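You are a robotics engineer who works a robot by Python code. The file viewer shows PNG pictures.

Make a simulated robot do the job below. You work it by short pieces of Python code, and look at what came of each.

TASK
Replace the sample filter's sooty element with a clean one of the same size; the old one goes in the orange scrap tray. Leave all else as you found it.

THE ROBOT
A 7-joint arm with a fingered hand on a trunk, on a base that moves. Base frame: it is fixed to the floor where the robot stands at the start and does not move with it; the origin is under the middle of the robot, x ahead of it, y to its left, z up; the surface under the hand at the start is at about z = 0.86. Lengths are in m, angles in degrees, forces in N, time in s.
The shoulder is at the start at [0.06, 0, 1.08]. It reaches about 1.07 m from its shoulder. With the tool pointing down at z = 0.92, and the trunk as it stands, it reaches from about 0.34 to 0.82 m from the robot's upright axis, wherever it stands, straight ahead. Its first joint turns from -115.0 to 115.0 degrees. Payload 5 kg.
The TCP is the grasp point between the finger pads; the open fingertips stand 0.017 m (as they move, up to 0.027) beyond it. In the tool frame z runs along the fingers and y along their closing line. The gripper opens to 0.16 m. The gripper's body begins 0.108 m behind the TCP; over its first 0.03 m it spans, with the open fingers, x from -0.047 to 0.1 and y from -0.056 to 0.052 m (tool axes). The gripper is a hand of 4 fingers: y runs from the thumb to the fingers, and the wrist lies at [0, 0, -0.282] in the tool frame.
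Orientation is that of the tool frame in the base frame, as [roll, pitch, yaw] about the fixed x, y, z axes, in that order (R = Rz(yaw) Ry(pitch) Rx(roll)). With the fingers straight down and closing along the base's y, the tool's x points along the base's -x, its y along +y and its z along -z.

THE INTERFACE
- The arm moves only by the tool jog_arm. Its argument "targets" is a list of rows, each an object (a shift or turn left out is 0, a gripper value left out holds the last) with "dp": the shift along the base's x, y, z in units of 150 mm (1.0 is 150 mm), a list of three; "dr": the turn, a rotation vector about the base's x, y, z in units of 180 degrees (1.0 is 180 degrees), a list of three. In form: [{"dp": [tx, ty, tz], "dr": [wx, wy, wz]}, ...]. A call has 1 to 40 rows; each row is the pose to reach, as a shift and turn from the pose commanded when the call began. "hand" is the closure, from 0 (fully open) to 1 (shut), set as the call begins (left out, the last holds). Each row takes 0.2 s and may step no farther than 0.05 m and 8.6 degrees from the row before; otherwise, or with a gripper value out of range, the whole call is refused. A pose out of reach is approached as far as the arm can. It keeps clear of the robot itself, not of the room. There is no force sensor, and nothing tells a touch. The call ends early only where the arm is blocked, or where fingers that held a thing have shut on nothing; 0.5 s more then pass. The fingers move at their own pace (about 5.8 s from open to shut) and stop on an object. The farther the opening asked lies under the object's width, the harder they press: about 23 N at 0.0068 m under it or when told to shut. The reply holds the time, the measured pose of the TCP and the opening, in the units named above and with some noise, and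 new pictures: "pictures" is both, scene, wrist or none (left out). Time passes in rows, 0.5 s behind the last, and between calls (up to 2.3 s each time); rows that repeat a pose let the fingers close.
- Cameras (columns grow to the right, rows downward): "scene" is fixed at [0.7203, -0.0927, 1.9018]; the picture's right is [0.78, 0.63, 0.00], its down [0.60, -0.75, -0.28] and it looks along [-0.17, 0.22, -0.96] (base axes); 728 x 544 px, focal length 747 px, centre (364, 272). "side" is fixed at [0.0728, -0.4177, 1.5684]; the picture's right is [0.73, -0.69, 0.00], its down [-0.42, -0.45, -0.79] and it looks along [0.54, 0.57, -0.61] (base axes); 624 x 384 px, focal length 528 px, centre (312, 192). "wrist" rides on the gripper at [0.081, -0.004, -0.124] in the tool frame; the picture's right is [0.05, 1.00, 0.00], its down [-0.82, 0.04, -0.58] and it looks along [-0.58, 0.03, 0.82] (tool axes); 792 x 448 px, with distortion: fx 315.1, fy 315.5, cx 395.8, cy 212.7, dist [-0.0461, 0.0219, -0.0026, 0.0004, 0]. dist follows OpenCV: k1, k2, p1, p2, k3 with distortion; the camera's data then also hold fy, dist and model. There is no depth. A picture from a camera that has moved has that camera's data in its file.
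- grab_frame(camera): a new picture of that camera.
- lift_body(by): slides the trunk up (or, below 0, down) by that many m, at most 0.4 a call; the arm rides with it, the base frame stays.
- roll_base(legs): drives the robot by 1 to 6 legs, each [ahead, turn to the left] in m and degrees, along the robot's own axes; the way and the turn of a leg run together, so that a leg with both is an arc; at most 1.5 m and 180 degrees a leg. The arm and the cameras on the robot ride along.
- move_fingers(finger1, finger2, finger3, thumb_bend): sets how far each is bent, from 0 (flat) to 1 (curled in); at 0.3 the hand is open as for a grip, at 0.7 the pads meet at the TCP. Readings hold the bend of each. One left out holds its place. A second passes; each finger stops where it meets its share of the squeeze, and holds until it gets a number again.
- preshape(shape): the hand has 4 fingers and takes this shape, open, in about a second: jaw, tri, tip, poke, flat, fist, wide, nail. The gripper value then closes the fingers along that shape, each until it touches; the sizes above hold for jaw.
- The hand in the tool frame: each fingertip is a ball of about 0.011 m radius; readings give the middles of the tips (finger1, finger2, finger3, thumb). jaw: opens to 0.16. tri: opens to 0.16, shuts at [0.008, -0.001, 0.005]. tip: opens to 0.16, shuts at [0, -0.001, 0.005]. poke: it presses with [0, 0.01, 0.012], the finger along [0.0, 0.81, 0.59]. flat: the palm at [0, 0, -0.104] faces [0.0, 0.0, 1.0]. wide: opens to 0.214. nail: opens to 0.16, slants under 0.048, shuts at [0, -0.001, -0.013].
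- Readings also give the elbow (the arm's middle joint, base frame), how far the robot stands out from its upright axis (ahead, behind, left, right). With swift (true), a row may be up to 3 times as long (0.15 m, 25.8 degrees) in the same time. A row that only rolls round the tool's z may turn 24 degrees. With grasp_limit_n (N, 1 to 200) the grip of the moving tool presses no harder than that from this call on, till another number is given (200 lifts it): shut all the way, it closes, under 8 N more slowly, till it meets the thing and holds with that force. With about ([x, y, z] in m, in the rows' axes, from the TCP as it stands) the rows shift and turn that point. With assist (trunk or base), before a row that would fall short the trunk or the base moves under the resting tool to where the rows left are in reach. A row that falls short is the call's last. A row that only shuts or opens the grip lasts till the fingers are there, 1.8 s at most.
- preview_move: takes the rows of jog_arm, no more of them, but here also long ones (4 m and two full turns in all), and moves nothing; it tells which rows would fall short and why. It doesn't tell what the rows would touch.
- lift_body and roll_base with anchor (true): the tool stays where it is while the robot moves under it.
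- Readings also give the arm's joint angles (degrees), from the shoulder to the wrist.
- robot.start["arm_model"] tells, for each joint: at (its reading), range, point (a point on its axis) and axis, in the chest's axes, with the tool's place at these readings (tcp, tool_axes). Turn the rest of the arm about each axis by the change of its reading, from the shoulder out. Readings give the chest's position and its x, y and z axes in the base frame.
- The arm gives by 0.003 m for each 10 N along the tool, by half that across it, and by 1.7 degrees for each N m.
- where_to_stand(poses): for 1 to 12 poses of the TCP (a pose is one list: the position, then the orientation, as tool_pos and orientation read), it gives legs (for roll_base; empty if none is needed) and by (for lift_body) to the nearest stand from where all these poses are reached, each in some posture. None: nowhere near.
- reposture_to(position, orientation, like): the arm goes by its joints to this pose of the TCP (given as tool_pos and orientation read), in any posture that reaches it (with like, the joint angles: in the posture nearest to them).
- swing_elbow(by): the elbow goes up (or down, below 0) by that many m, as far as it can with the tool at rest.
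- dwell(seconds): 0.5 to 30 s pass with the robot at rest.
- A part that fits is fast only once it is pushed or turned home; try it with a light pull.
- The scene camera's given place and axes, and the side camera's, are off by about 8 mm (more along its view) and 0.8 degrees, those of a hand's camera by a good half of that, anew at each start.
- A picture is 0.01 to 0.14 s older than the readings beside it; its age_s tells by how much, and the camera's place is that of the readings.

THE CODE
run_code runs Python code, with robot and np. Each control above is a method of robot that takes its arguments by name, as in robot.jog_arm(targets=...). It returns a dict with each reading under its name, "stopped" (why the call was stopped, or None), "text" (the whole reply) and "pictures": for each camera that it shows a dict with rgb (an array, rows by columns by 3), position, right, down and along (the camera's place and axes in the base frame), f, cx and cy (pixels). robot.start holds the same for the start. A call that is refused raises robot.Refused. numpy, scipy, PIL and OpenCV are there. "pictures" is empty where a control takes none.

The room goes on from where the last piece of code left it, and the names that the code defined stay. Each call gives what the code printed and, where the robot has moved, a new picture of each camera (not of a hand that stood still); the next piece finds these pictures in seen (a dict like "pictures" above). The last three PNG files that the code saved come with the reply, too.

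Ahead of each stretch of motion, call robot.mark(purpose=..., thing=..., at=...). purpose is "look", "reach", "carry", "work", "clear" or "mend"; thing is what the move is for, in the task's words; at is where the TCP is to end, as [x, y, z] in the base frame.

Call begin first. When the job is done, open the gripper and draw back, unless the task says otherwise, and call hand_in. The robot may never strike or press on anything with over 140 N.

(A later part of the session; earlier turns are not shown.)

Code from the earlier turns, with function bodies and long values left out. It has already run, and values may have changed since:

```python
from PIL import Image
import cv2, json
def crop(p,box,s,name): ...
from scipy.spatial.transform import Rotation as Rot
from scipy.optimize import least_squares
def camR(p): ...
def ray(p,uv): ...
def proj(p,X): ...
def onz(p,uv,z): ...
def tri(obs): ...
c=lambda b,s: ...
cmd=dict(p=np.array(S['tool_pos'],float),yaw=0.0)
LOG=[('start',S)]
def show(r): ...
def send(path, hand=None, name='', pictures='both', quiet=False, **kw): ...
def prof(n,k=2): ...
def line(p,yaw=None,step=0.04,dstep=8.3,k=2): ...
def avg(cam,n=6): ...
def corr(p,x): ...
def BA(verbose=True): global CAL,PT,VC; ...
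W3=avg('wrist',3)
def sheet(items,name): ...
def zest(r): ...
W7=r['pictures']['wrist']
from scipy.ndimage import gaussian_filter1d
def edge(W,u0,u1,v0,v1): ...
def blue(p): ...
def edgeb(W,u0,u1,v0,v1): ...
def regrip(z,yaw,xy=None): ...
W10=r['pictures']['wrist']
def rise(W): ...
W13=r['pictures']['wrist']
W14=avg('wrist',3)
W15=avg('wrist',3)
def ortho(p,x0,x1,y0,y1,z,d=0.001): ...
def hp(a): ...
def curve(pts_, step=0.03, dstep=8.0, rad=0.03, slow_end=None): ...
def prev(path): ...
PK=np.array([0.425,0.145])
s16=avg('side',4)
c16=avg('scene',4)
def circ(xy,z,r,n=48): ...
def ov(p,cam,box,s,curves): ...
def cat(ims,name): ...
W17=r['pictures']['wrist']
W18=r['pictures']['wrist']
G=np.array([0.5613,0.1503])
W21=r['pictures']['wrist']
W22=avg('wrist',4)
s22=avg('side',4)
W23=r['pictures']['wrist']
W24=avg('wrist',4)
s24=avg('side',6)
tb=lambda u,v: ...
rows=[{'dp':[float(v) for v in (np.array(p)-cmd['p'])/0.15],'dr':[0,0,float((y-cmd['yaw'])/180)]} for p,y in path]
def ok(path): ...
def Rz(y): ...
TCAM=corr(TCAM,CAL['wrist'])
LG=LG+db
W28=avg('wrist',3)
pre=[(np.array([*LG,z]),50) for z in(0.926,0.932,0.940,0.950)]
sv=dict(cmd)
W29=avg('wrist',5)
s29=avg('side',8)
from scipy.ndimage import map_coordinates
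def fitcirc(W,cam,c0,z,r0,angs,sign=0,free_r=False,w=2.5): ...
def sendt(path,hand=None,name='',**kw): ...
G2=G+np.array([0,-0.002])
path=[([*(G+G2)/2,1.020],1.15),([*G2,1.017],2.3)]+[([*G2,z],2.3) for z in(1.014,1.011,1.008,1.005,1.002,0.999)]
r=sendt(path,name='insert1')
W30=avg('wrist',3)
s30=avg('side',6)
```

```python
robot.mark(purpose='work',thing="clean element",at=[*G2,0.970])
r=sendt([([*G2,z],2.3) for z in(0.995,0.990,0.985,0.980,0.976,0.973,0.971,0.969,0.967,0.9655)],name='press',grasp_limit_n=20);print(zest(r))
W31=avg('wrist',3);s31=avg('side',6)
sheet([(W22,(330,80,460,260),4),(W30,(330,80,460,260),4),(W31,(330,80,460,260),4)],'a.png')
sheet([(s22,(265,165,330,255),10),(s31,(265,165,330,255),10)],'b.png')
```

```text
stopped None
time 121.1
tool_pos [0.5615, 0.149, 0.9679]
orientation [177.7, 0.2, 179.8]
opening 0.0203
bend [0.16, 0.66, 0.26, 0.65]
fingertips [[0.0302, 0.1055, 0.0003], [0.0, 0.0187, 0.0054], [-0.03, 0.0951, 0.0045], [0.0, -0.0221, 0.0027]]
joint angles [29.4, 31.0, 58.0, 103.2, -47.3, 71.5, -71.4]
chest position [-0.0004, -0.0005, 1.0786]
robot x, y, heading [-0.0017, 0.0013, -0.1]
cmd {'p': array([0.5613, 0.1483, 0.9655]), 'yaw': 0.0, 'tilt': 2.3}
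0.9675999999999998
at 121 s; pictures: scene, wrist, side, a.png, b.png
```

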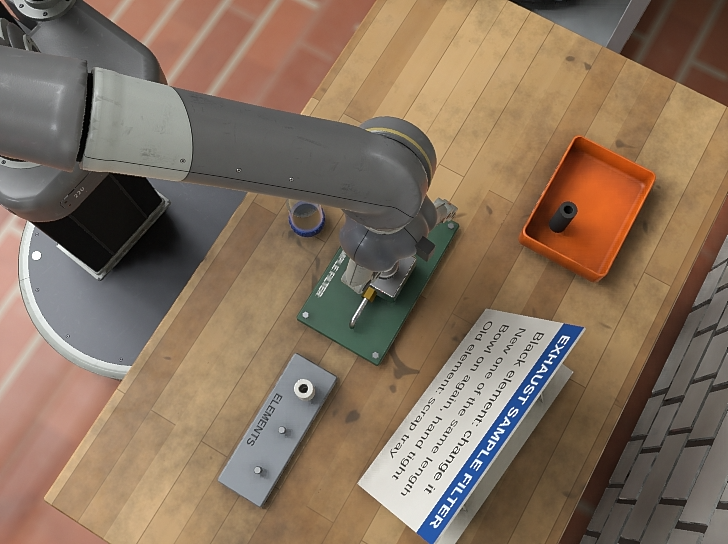

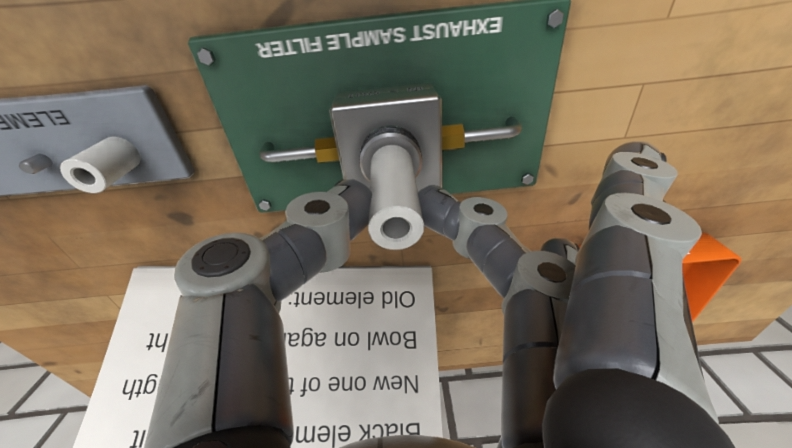

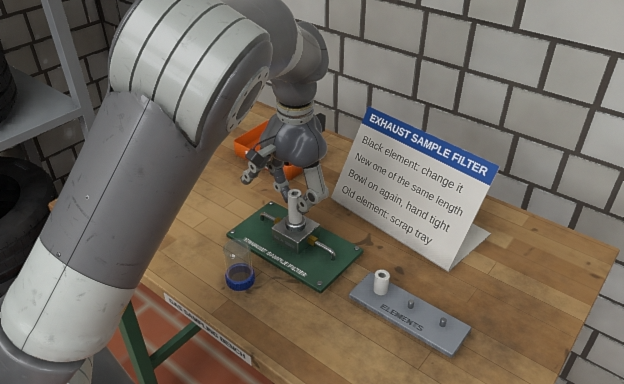

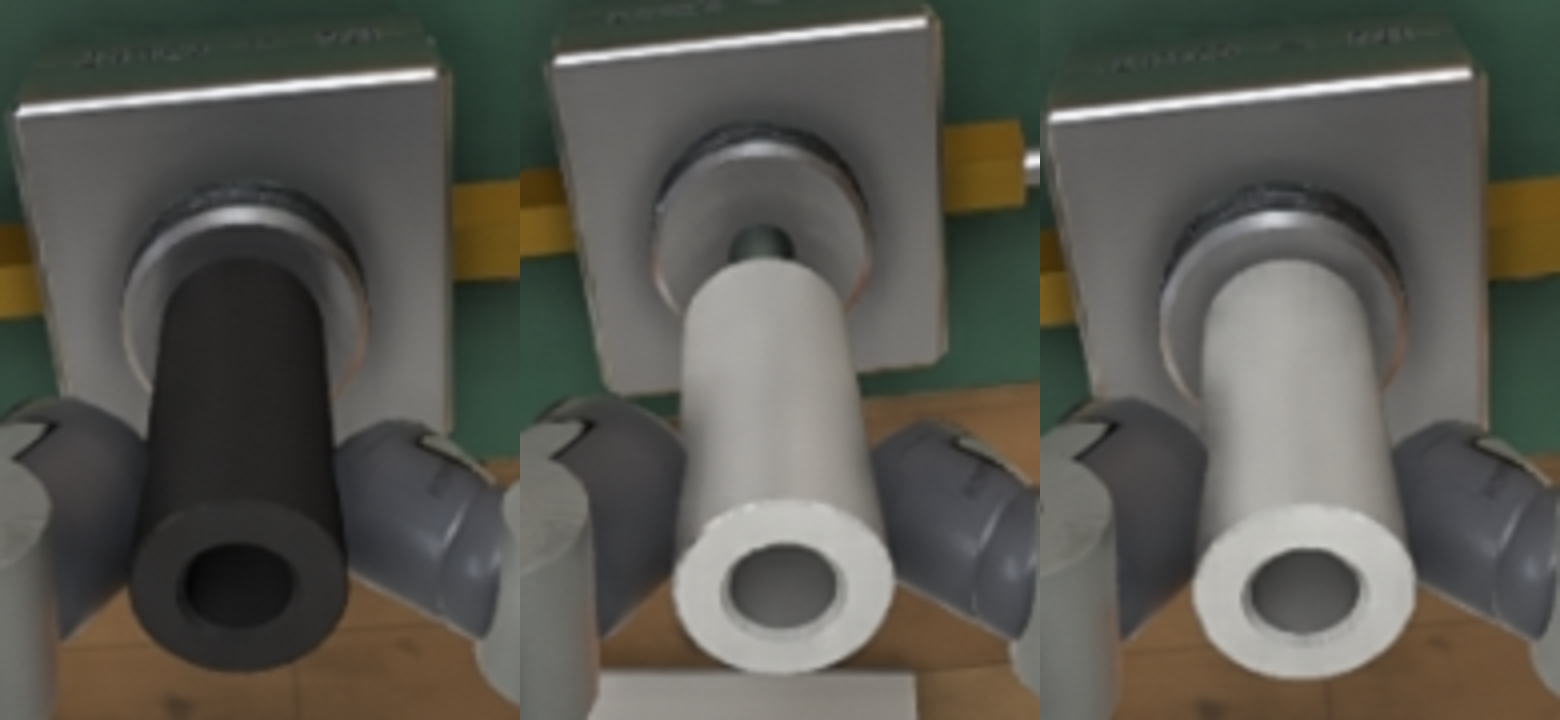

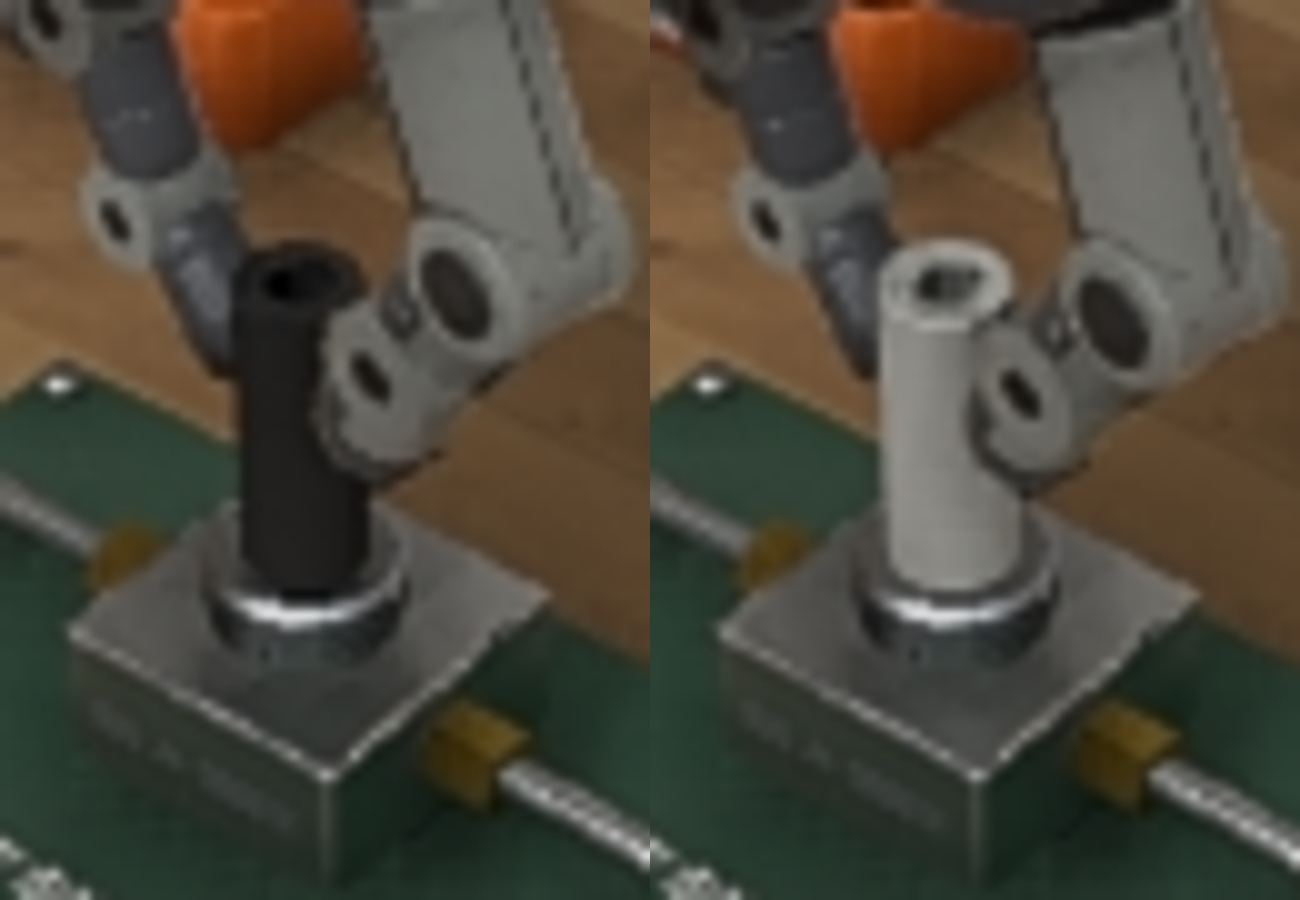

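```python
def flow(A,B,boxes):
    out=[]
    for b in boxes:
        a=A['rgb'].astype(np.float32).mean(2);bb=B['rgb'].astype(np.float32).mean(2)
        Wm=np.array([[1,0,b[0]],[0,1,b[1]]],np.float32)
        cc,Wm=cv2.findTransformECC(a[b[1]:b[3],b[0]:b[2]].copy(),bb,Wm,cv2.MOTION_TRANSLATION,(3,100,1e-6),None,3)
        out.append(Wm[:,2]-b[:2])
    return np.array(out)
bx=[(200,40,228,68),(546,6,574,34),(70,145,120,190),(325,90,450,115),(368,208,412,245)]
print(flow(W22,W23,bx))
q=corr(W22,CAL['wrist']);X=np.array([PT[n] for n in('bolt_nr','bolt_nl','short_top','blk_nr','old_top')]);print(proj(q,X-[0,0,.001])-proj(q,X))
for n,W in(('old',W22),('new',W31)):
    print(n,fitcirc(W,TCAM,[0.001,-0.001],0.0495,0.0119,range(-75,76,10),1 if n=='old' else -1)[0],fitcirc(W,TCAM,[0.001,-0.001],0.0515,0.019,range(-70,71,10),-1)[0],fitcirc(W,TCAM,[0.0,-0.001+(0.0028 if n=='new' else 0)],-0.0143,0.0062,range(0,360,15),1,True)[:2])
```

```text
[[ 0.8152 -0.5568]
 [-0.7822 -0.3166]
 [ 1.4946 -1.0399]
 [ 0.2018 -0.7257]
 [-0.0214 -0.0874]]
[[ 0.7346 -0.2647]
 [-0.7059 -0.1256]
 [ 1.1588 -0.6833]
 [ 0.2652 -0.5012]
 [ 0.0307 -1.3446]]
old [ 0.001  -0.0016] [ 0.0009 -0.0013] (array([ 0.0004, -0.0012]), np.float64(0.006172925176198848))
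new [ 0.0007 -0.0009] [ 0.0003 -0.0015] (array([-0.0002,  0.0018]), np.float64(0.006211661934432695))
at 121 s; pictures: none, as the robot has not moved
```

```python
def Bimg(W):
    q=dict(W);q['rgb']=np.repeat(np.clip(blue(W),-0.1,0.7)[...,None]*100,3,2);return q
for n,W in(('w3',W3),('w7',W7),('w10',W10),('w13',W13),('w14',W14),('w15',W15),('w17',W17),('w18',W18)):
    print(n,fitcirc(Bimg(W),TCAM,[0.0,0.0],0.0475,0.025,range(-75,6 if n!='w18' else 76,5),-1,w=4))
b=fitcirc(Bimg(W18),TCAM,[0.0,0.0],0.0475,0.025,range(-75,76,5),-1,w=4)[0]
BP=PK+Rz(90)@np.array([-b[0],b[1]]);print(BP)
robot.mark(purpose='clear',thing="clean element",at=[*G2,1.03])
r=sendt([([*G2,0.968],2.3)]*2,hand=0.70,name='release_new')
assert r['opening']>0.036
W32=r['pictures']['wrist']
robot.mark(purpose='reach',thing="sample filter's bowl",at=[*BP,0.908])
path=curve([[*G2,1.05,0],[*BP,1.04,85],[*BP,0.995,90]],step=0.03,dstep=7.8,rad=0.04)
Rc=Rot.from_euler('x',2.3,degrees=True);n=len(path)
rows=[{'dp':[float(v) for v in (p-cmd['p'])/0.15],'dr':[float(v) for v in (Rot.from_euler('z',y,degrees=True)*Rot.from_euler('x',2.3*max(0,1-(i+1)/6),degrees=True)*Rc.inv()).as_rotvec()/np.pi]} for i,(p,y) in enumerate(path)]
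r=robot.jog_arm(targets=rows,hand=0.2,grasp_limit_n=200);cmd.update(p=path[-1][0],yaw=90.0,tilt=0.0);show(r)
r=robot.preshape(shape='jaw');show(r)
W33=avg('wrist',3);s33=avg('side',8);c33=avg('scene',6)
cat([ov(W33,TCAM,(320,70,480,250),5,[circ([0,0],0.995-0.8605,0.025),circ([0,0],0.995-0.9435,0.022)])],'a.png')
sheet([(s16,(275,180,315,245),10),(s33,(275,180,315,245),10),(c16,(365,230,405,295),10),(c33,(365,230,405,295),10)],'b.png')
```

```text
w3 (array([0.0002, 0.0014]), 0.025, np.float64(0.2630150964317007))
w7 (array([0.0005, 0.0013]), 0.025, np.float64(0.4831313856989))
w10 (array([0.    , 0.0012]), 0.025, np.float64(0.46720241213190594))
w13 (array([0.0003, 0.0009]), 0.025, np.float64(0.16933184433528162))
w14 (array([0.0011, 0.0009]), 0.025, np.float64(0.23813362795188991))
w15 (array([0.0005, 0.0007]), 0.025, np.float64(0.2289987524690123))
w17 (array([0.    , 0.0014]), 0.025, np.float64(0.17255311834492487))
w18 (array([-0.0002,  0.0044]), 0.025, np.float64(0.3476827342074777))
[0.4206 0.1452]
stopped None
time 122.0
tool_pos [0.563, 0.1494, 0.9672]
orientation [177.7, 0.1, 179.8]
opening 0.0327
bend [0.14, 0.62, 0.23, 0.62]
fingertips [[0.0302, 0.1089, -0.0019], [-0.0004, 0.0263, 0.0057], [-0.0304, 0.0986, 0.0025], [-0.0002, -0.0282, 0.0037]]
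joint angles [29.4, 31.0, 57.9, 103.2, -47.3, 71.6, -71.5]
chest position [-0.0006, -0.0003, 1.0794]
robot x, y, heading [-0.0017, 0.0013, -0.1]
cmd {'p': array([0.5613, 0.1483, 0.968 ]), 'yaw': 0.0, 'tilt': 2.3}
Traceback (most recent call last):
  File "code46", line 10, in <module>
    assert r['opening']>0.036
           ^^^^^^^^^^^^^^^^^^
AssertionError
at 122 s; pictures: scene, wrist, side
```

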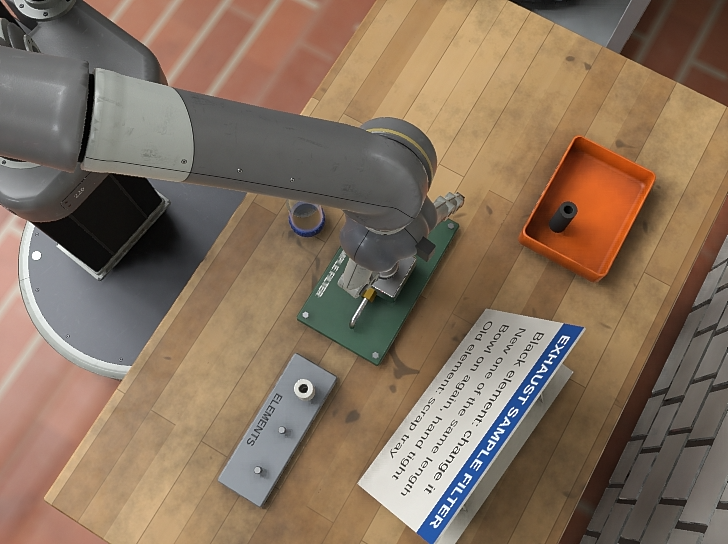

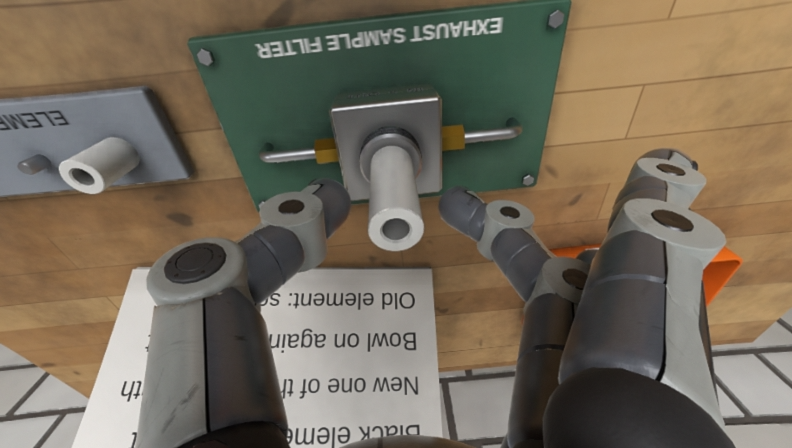

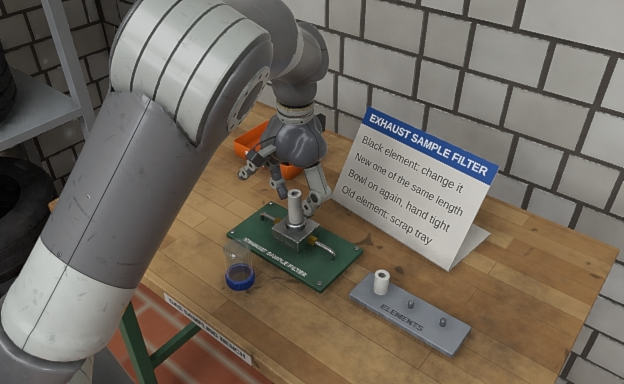

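```python
robot.mark(purpose='reach',thing="sample filter's bowl",at=[*BP,0.908])
path=curve([[*G2,1.05,0],[*BP,1.015,90]],step=0.03,dstep=7.8,rad=0.04)
Rc=Rot.from_euler('x',2.3,degrees=True);n=len(path)
rows=[{'dp':[float(v) for v in (p-cmd['p'])/0.15],'dr':[float(v) for v in (Rot.from_euler('z',y,degrees=True)*Rot.from_euler('x',2.3*max(0,1-(i+1)/6),degrees=True)*Rc.inv()).as_rotvec()/np.pi]} for i,(p,y) in enumerate(path)]
r=robot.jog_arm(targets=rows,hand=0.2,grasp_limit_n=200);cmd.update(p=path[-1][0],yaw=90.0,tilt=0.0);show(r)
r=robot.preshape(shape='jaw');show(r)
W33=avg('wrist',3);s33=avg('side',8);c33=avg('scene',6)
cat([ov(W33,TCAM,(320,70,480,250),5,[circ([0,0],1.015-0.8605,0.025),circ([0,0],1.015-0.9435,0.022)])],'a.png')
print(fitcirc(Bimg(W33),TCAM,[0.0,0.0],1.015-0.8605,0.025,range(-75,76,5),-1,w=4))
sheet([(s16,(275,180,315,245),10),(s33,(275,180,315,245),10),(c16,(365,230,405,295),10),(c33,(365,230,405,295),10)],'b.png')
```

```text
stopped None
time 126.1
tool_pos [0.4204, 0.1452, 1.0149]
orientation [-180.0, -0.1, -90.0]
opening 0.1278
bend [0.02, 0.38, 0.02, 0.38]
fingertips [[0.0302, 0.123, -0.0154], [0.0, 0.0741, 0.0068], [-0.0308, 0.1249, -0.0156], [-0.0002, -0.0768, 0.0039]]
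joint angles [63.1, 25.3, 99.2, 122.2, -49.3, 76.7, -151.9]
chest position [-0.0008, -0.0001, 1.0796]
robot x, y, heading [-0.0017, 0.0013, -0.1]
cmd {'p': array([0.4206, 0.1452, 1.015 ]), 'yaw': 90.0, 'tilt': 0.0}
stopped None
time 127.0
tool_pos [0.4206, 0.145, 1.0149]
orientation [-180.0, -0.1, -90.1]
opening 0.159
bend [0.29, 0.31, 0.29, 0.31]
fingertips [[0.0301, 0.0919, 0.0053], [-0.0005, 0.0889, 0.0059], [-0.0307, 0.0919, 0.0056], [-0.0012, -0.0912, 0.0045]]
joint angles [63.1, 25.2, 99.2, 122.2, -49.3, 76.7, -151.8]
chest position [-0.0006, -0.0003, 1.0796]
robot x, y, heading [-0.0017, 0.0013, -0.1]
cmd {'p': array([0.4206, 0.1452, 1.015 ]), 'yaw': 90.0, 'tilt': 0.0}
(array([-0.    , -0.0007]), 0.025, np.float64(0.38685420797932746))
at 127 s; pictures: scene, wrist, side, a.png, b.png
```

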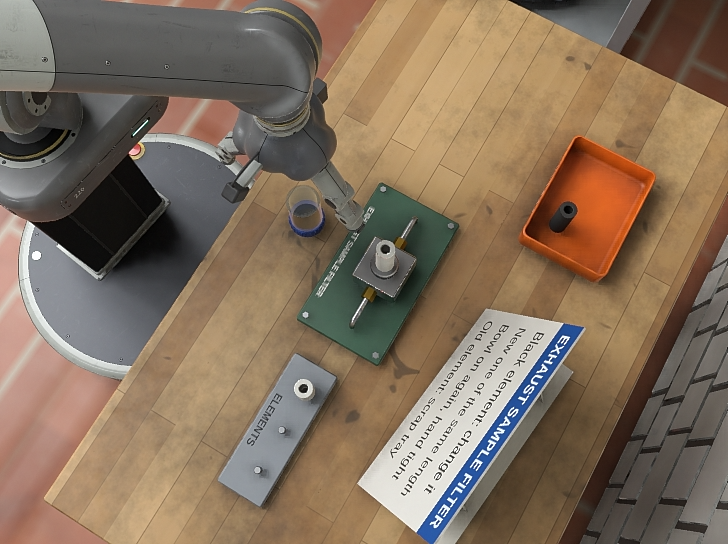

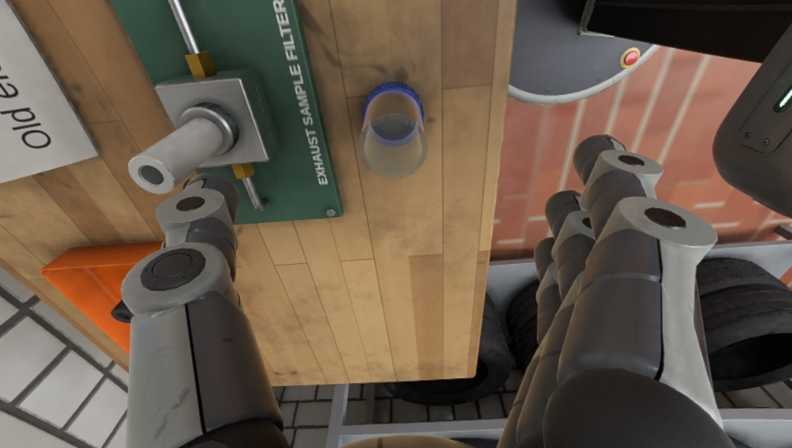

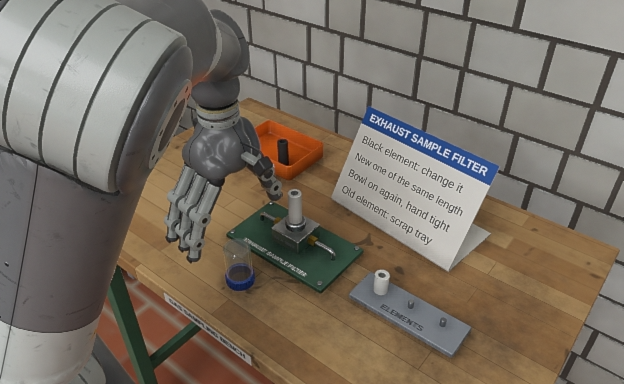

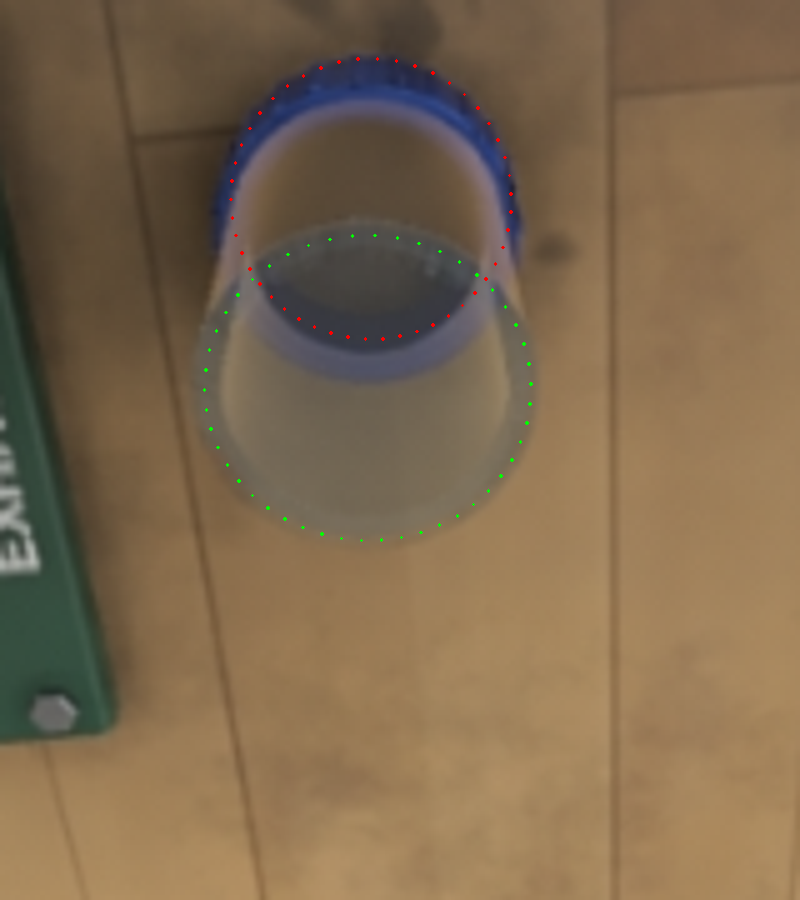

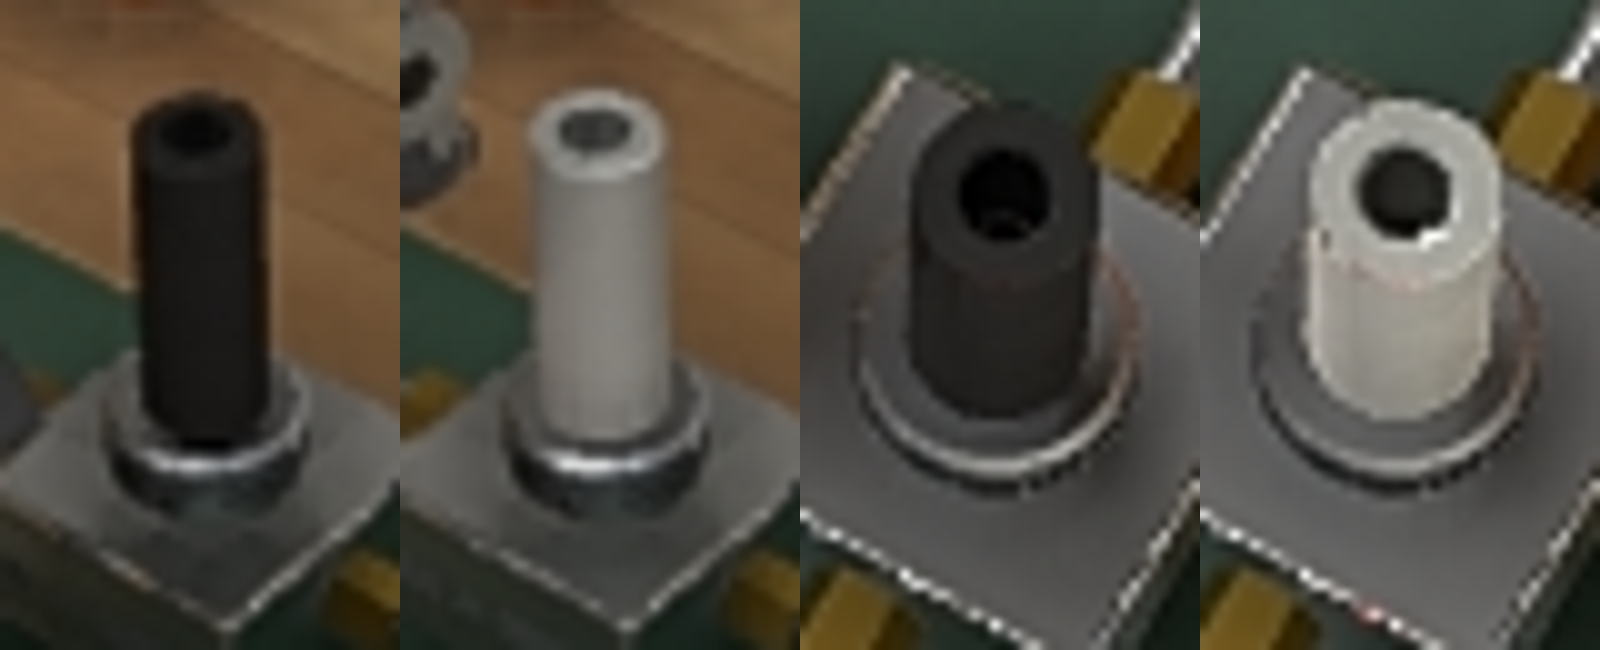

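```python
BP=BP+np.array([0.0003,0])
r=send([(cmd['p']+(np.array([*BP,0.908])-cmd['p'])*t,90) for t in prof(15,3)],hand=0.58,name='down_bowl',pictures='wrist');W34=r['pictures']['wrist']
r=send([(cmd['p'],90)]*2,hand=1,name='grip_bowl2')
W35=avg('wrist',3)
sheet([(W3,(330,120,460,310),4),(W34,(330,120,460,310),4),(W35,(330,120,460,310),4)],'a.png')
```

```text
time: 130.9
tool_pos: [0.4167, 0.1519, 0.959]
orientation: [174.5, -2.7, -90.4]
opening: 0.0651
shape: jaw
bend: [0.53, 0.54, 0.54, 0.54]
fingertips: [[0.0302, 0.044, 0.0071], [0.0, 0.0423, 0.0075], [-0.0292, 0.0429, 0.0076], [-0.0001, -0.045, 0.0041]]
joint angles: [45.7, 28.4, 81.8, 122.0, -51.5, 75.3, -148.0]
elbow: [0.2225, -0.1085, 1.4185]
joints allow a turn about the tool's z of: [340.0, -30.0]
trunk travel left (down, up): [-0.69, 0.3]
robot x, y, heading: [-0.0017, 0.0013, -0.1]
stands out: [0.512, 0.302, 0.345, 0.345]
chest position: [-0.0011, -0.0003, 1.0794]
chest axes: [[1.0, 0.0, 0.0004], [0.0, 1.0, 0.0], [-0.0004, 0.0, 1.0]]
stopped in row 13: the arm was blocked; the commanded pose is now the measured one
stopped None
time 136.2
tool_pos [0.4168, 0.1518, 0.9591]
orientation [175.3, -2.3, -90.5]
opening 0.007
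bend [0.53, 0.7, 0.71, 0.7]
fingertips [[0.03, 0.0436, 0.006], [-0.0005, 0.009, 0.0076], [-0.0301, 0.0062, 0.0065], [-0.0002, -0.0117, 0.0042]]
joint angles [46.9, 28.1, 82.7, 122.6, -51.2, 74.2, -147.6]
chest position [-0.001, -0.0003, 1.0796]
robot x, y, heading [-0.0017, 0.0013, -0.1]
cmd {'p': array([0.4209, 0.1452, 0.908 ]), 'yaw': 90.0, 'tilt': 0.0}
at 138 s; pictures: scene, wrist, side, a.png
```

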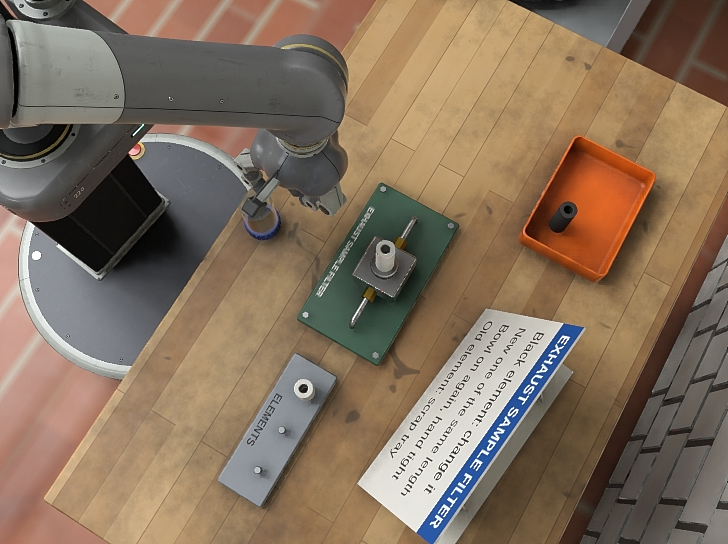

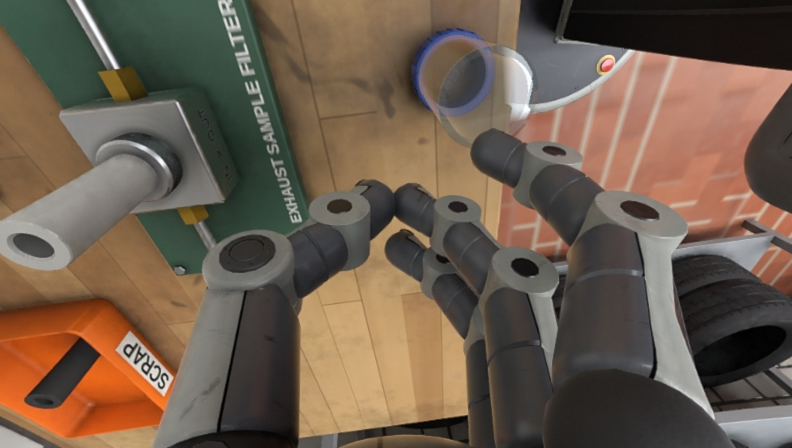

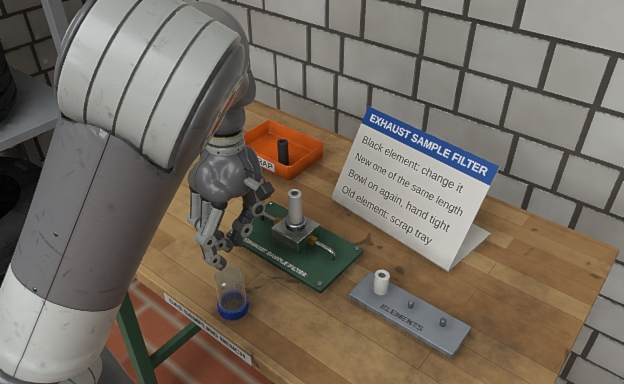

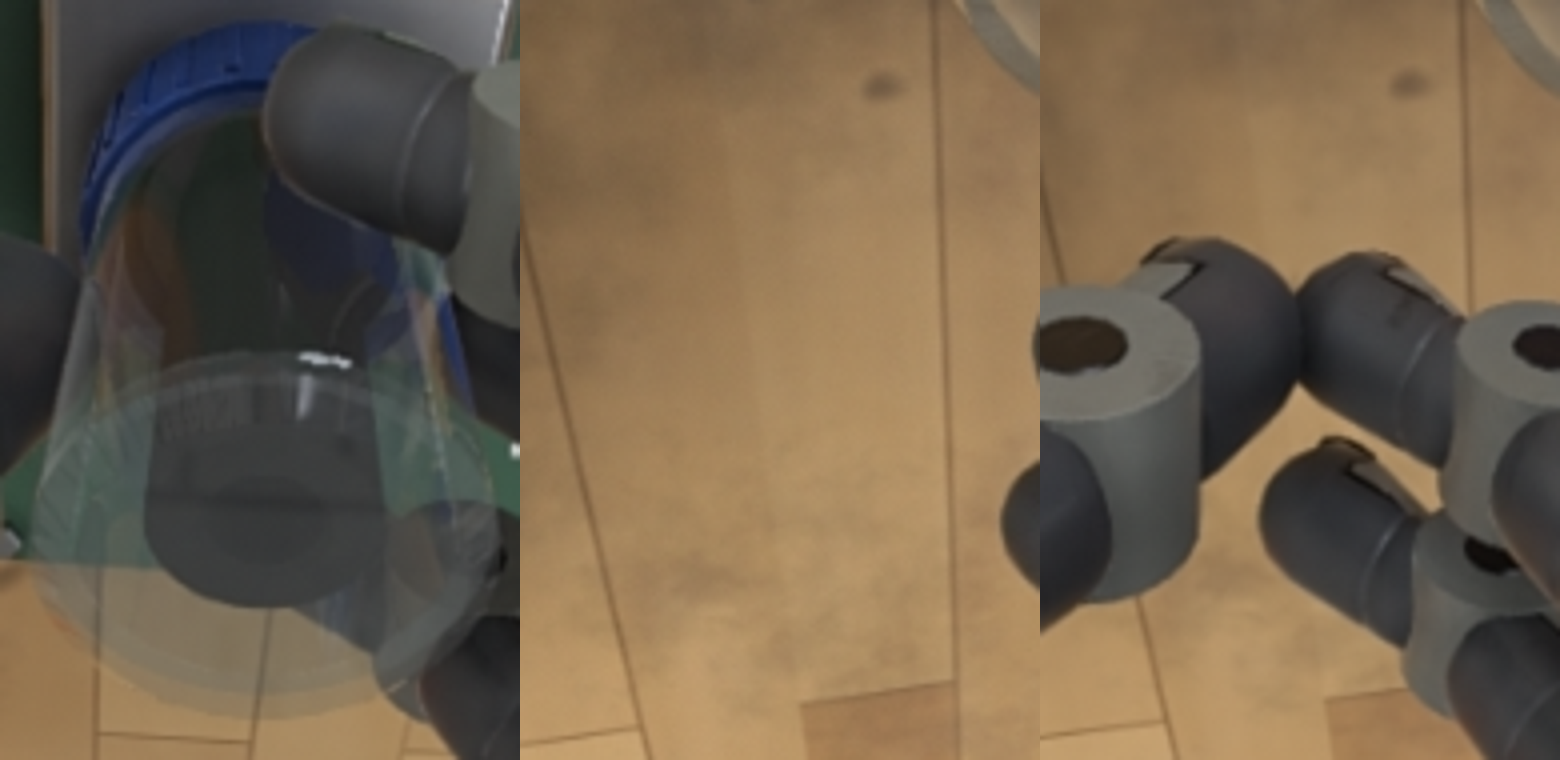

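```python
s35=avg('side',6);c35=avg('scene',4)
sheet([(s33,(185,200,285,335),7),(s35,(185,200,285,335),7)],'a.png')
sheet([(W34,(390,10,600,200),3.6),(W35,(390,10,600,200),3.6)],'b.png')
d=np.abs(c35['rgb']-c33['rgb']).mean(2);Image.fromarray(np.clip(d*6,0,255).astype(np.uint8)).save('c.png')
print(r['text'])
```

```text
time: 136.2
tool_pos: [0.4168, 0.1518, 0.9591]
orientation: [175.3, -2.3, -90.5]
opening: 0.007
shape: jaw
bend: [0.53, 0.7, 0.71, 0.7]
fingertips: [[0.03, 0.0436, 0.006], [-0.0005, 0.009, 0.0076], [-0.0301, 0.0062, 0.0065], [-0.0002, -0.0117, 0.0042]]
joint angles: [46.9, 28.1, 82.7, 122.6, -51.2, 74.2, -147.6]
elbow: [0.2171, -0.1129, 1.4198]
joints allow a turn about the tool's z of: [340.0, -30.0]
trunk travel left (down, up): [-0.69, 0.3]
robot x, y, heading: [-0.0017, 0.0013, -0.1]
stands out: [0.503, 0.302, 0.345, 0.345]
chest position: [-0.001, -0.0003, 1.0796]
chest axes: [[1.0, 0.0, 0.0003], [0.0, 1.0, 0.0], [-0.0003, 0.0, 1.0]]
at 144 s; pictures: a.png, b.png, c.png
```

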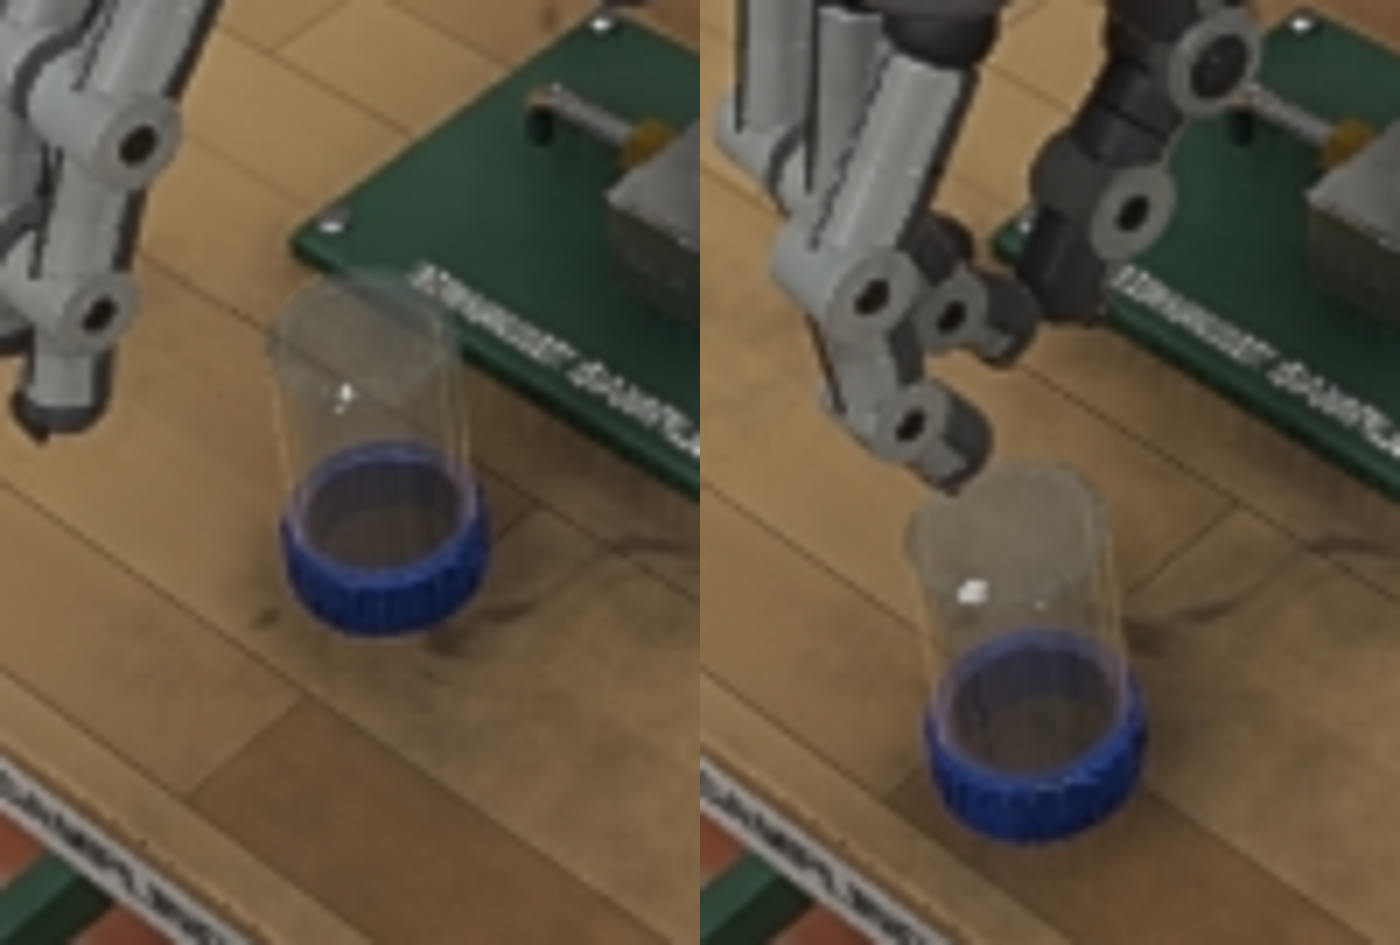

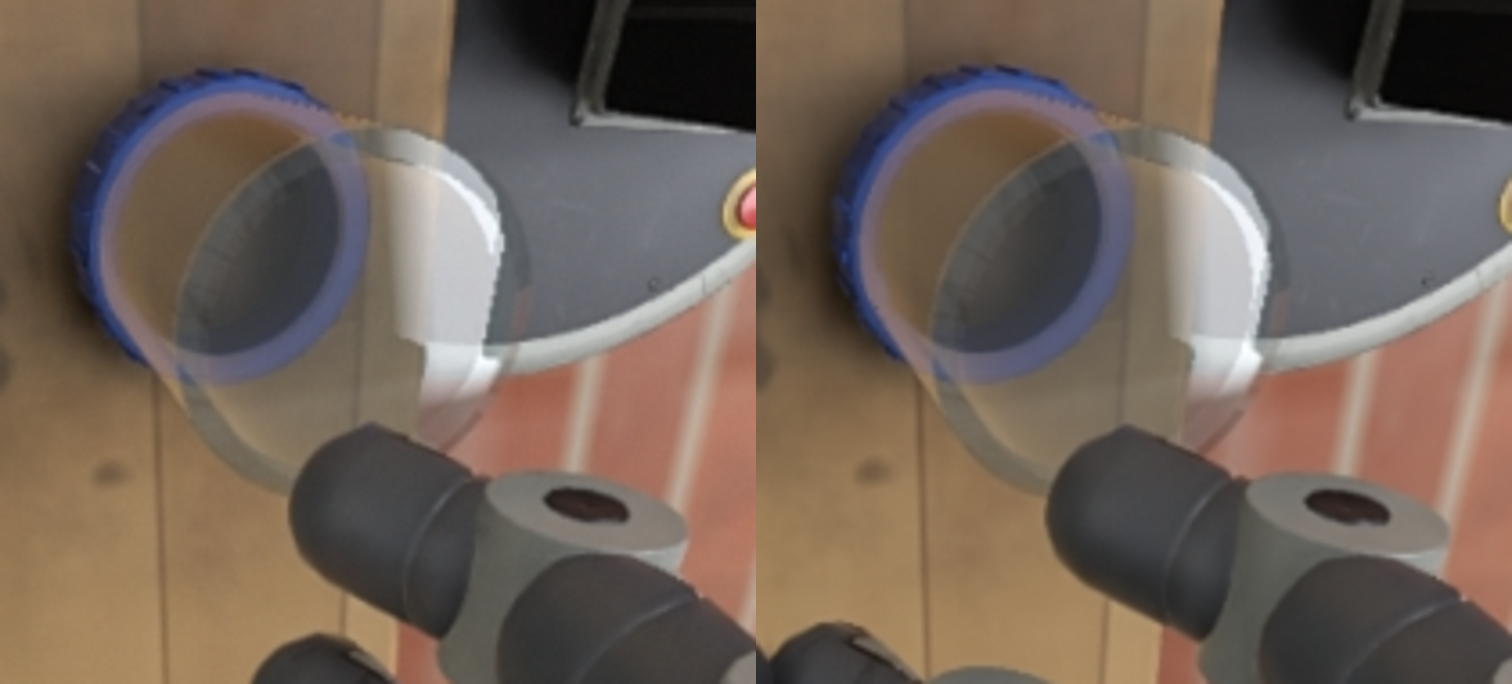

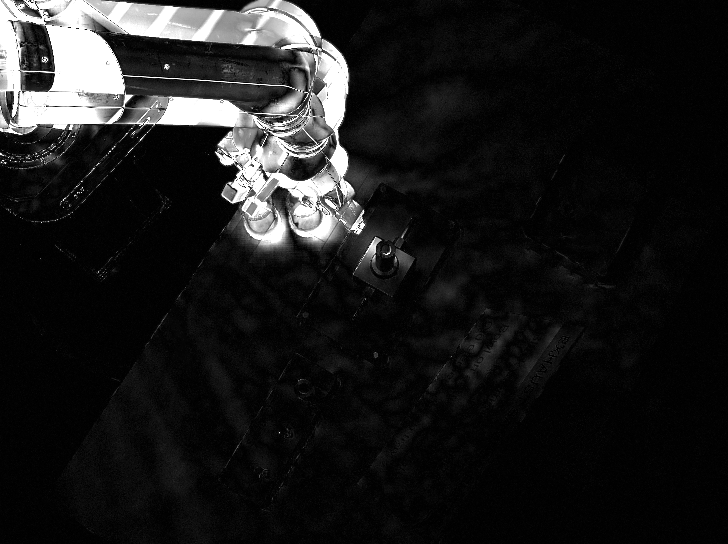

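```python
robot.mark(purpose='mend',thing="sample filter's bowl",at=[0.417,0.152,0.99])
r=robot.jog_arm(targets=[{'dp':[0,0,0]}],hand=0.585,pictures='wrist');print(r['text'])
Rm=Rot.from_euler('xyz',r['orientation'],degrees=True);Rt=Rot.from_euler('xyz',[180,0,-90],degrees=True)
w=(Rt*Rm.inv()).as_rotvec()/np.pi
rows=[{'dp':[0,0,dz/0.15],'dr':[float(v) for v in w*f]} for dz,f in((0.003,0),(0.008,0),(0.015,0.2),(0.022,0.55),(0.028,0.85),(0.031,1))]
r=robot.jog_arm(targets=rows);print(r['text'])
W36=avg('wrist',3);s36=avg('side',6);c36=avg('scene',4)
sheet([(s35,(185,200,285,335),7),(s36,(185,200,285,335),7)],'a.png')
```

```text
time: 145.3
tool_pos: [0.4172, 0.1503, 0.96]
orientation: [175.3, -2.4, -90.4]
opening: 0.0651
shape: jaw
bend: [0.53, 0.53, 0.54, 0.54]
fingertips: [[0.03, 0.0436, 0.006], [0.0004, 0.044, 0.0062], [-0.0304, 0.0429, 0.007], [0.0007, -0.0457, 0.0036]]
joint angles: [46.8, 28.1, 82.7, 122.6, -51.3, 74.3, -147.7]
elbow: [0.2165, -0.1095, 1.4178]
joints allow a turn about the tool's z of: [340.0, -30.0]
trunk travel left (down, up): [-0.69, 0.3]
robot x, y, heading: [-0.0017, 0.0013, -0.1]
stands out: [0.512, 0.302, 0.345, 0.345]
chest position: [-0.0009, -0.0003, 1.0796]
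chest axes: [[1.0, 0.0, 0.0002], [0.0, 1.0, 0.0], [-0.0002, 0.0, 1.0]]
time: 147.0
tool_pos: [0.4186, 0.1511, 0.9897]
orientation: [-179.5, 0.3, -89.9]
opening: 0.0654
shape: jaw
bend: [0.53, 0.53, 0.54, 0.54]
fingertips: [[0.03, 0.0436, 0.006], [0.0004, 0.044, 0.0062], [-0.0304, 0.0429, 0.007], [0.0007, -0.0457, 0.0036]]
joint angles: [60.1, 25.3, 95.7, 125.0, -48.9, 71.1, -148.4]
elbow: [0.176, -0.1198, 1.4302]
joints allow a turn about the tool's z of: [340.0, -30.0]
trunk travel left (down, up): [-0.69, 0.3]
robot x, y, heading: [-0.0017, 0.0013, -0.1]
stands out: [0.508, 0.302, 0.345, 0.345]
chest position: [-0.0004, 0.0, 1.0796]
chest axes: [[1.0, 0.0, -0.0003], [0.0, 1.0, -0.0003], [0.0003, 0.0003, 1.0]]
at 147 s; pictures: scene, wrist, side, a.png
```

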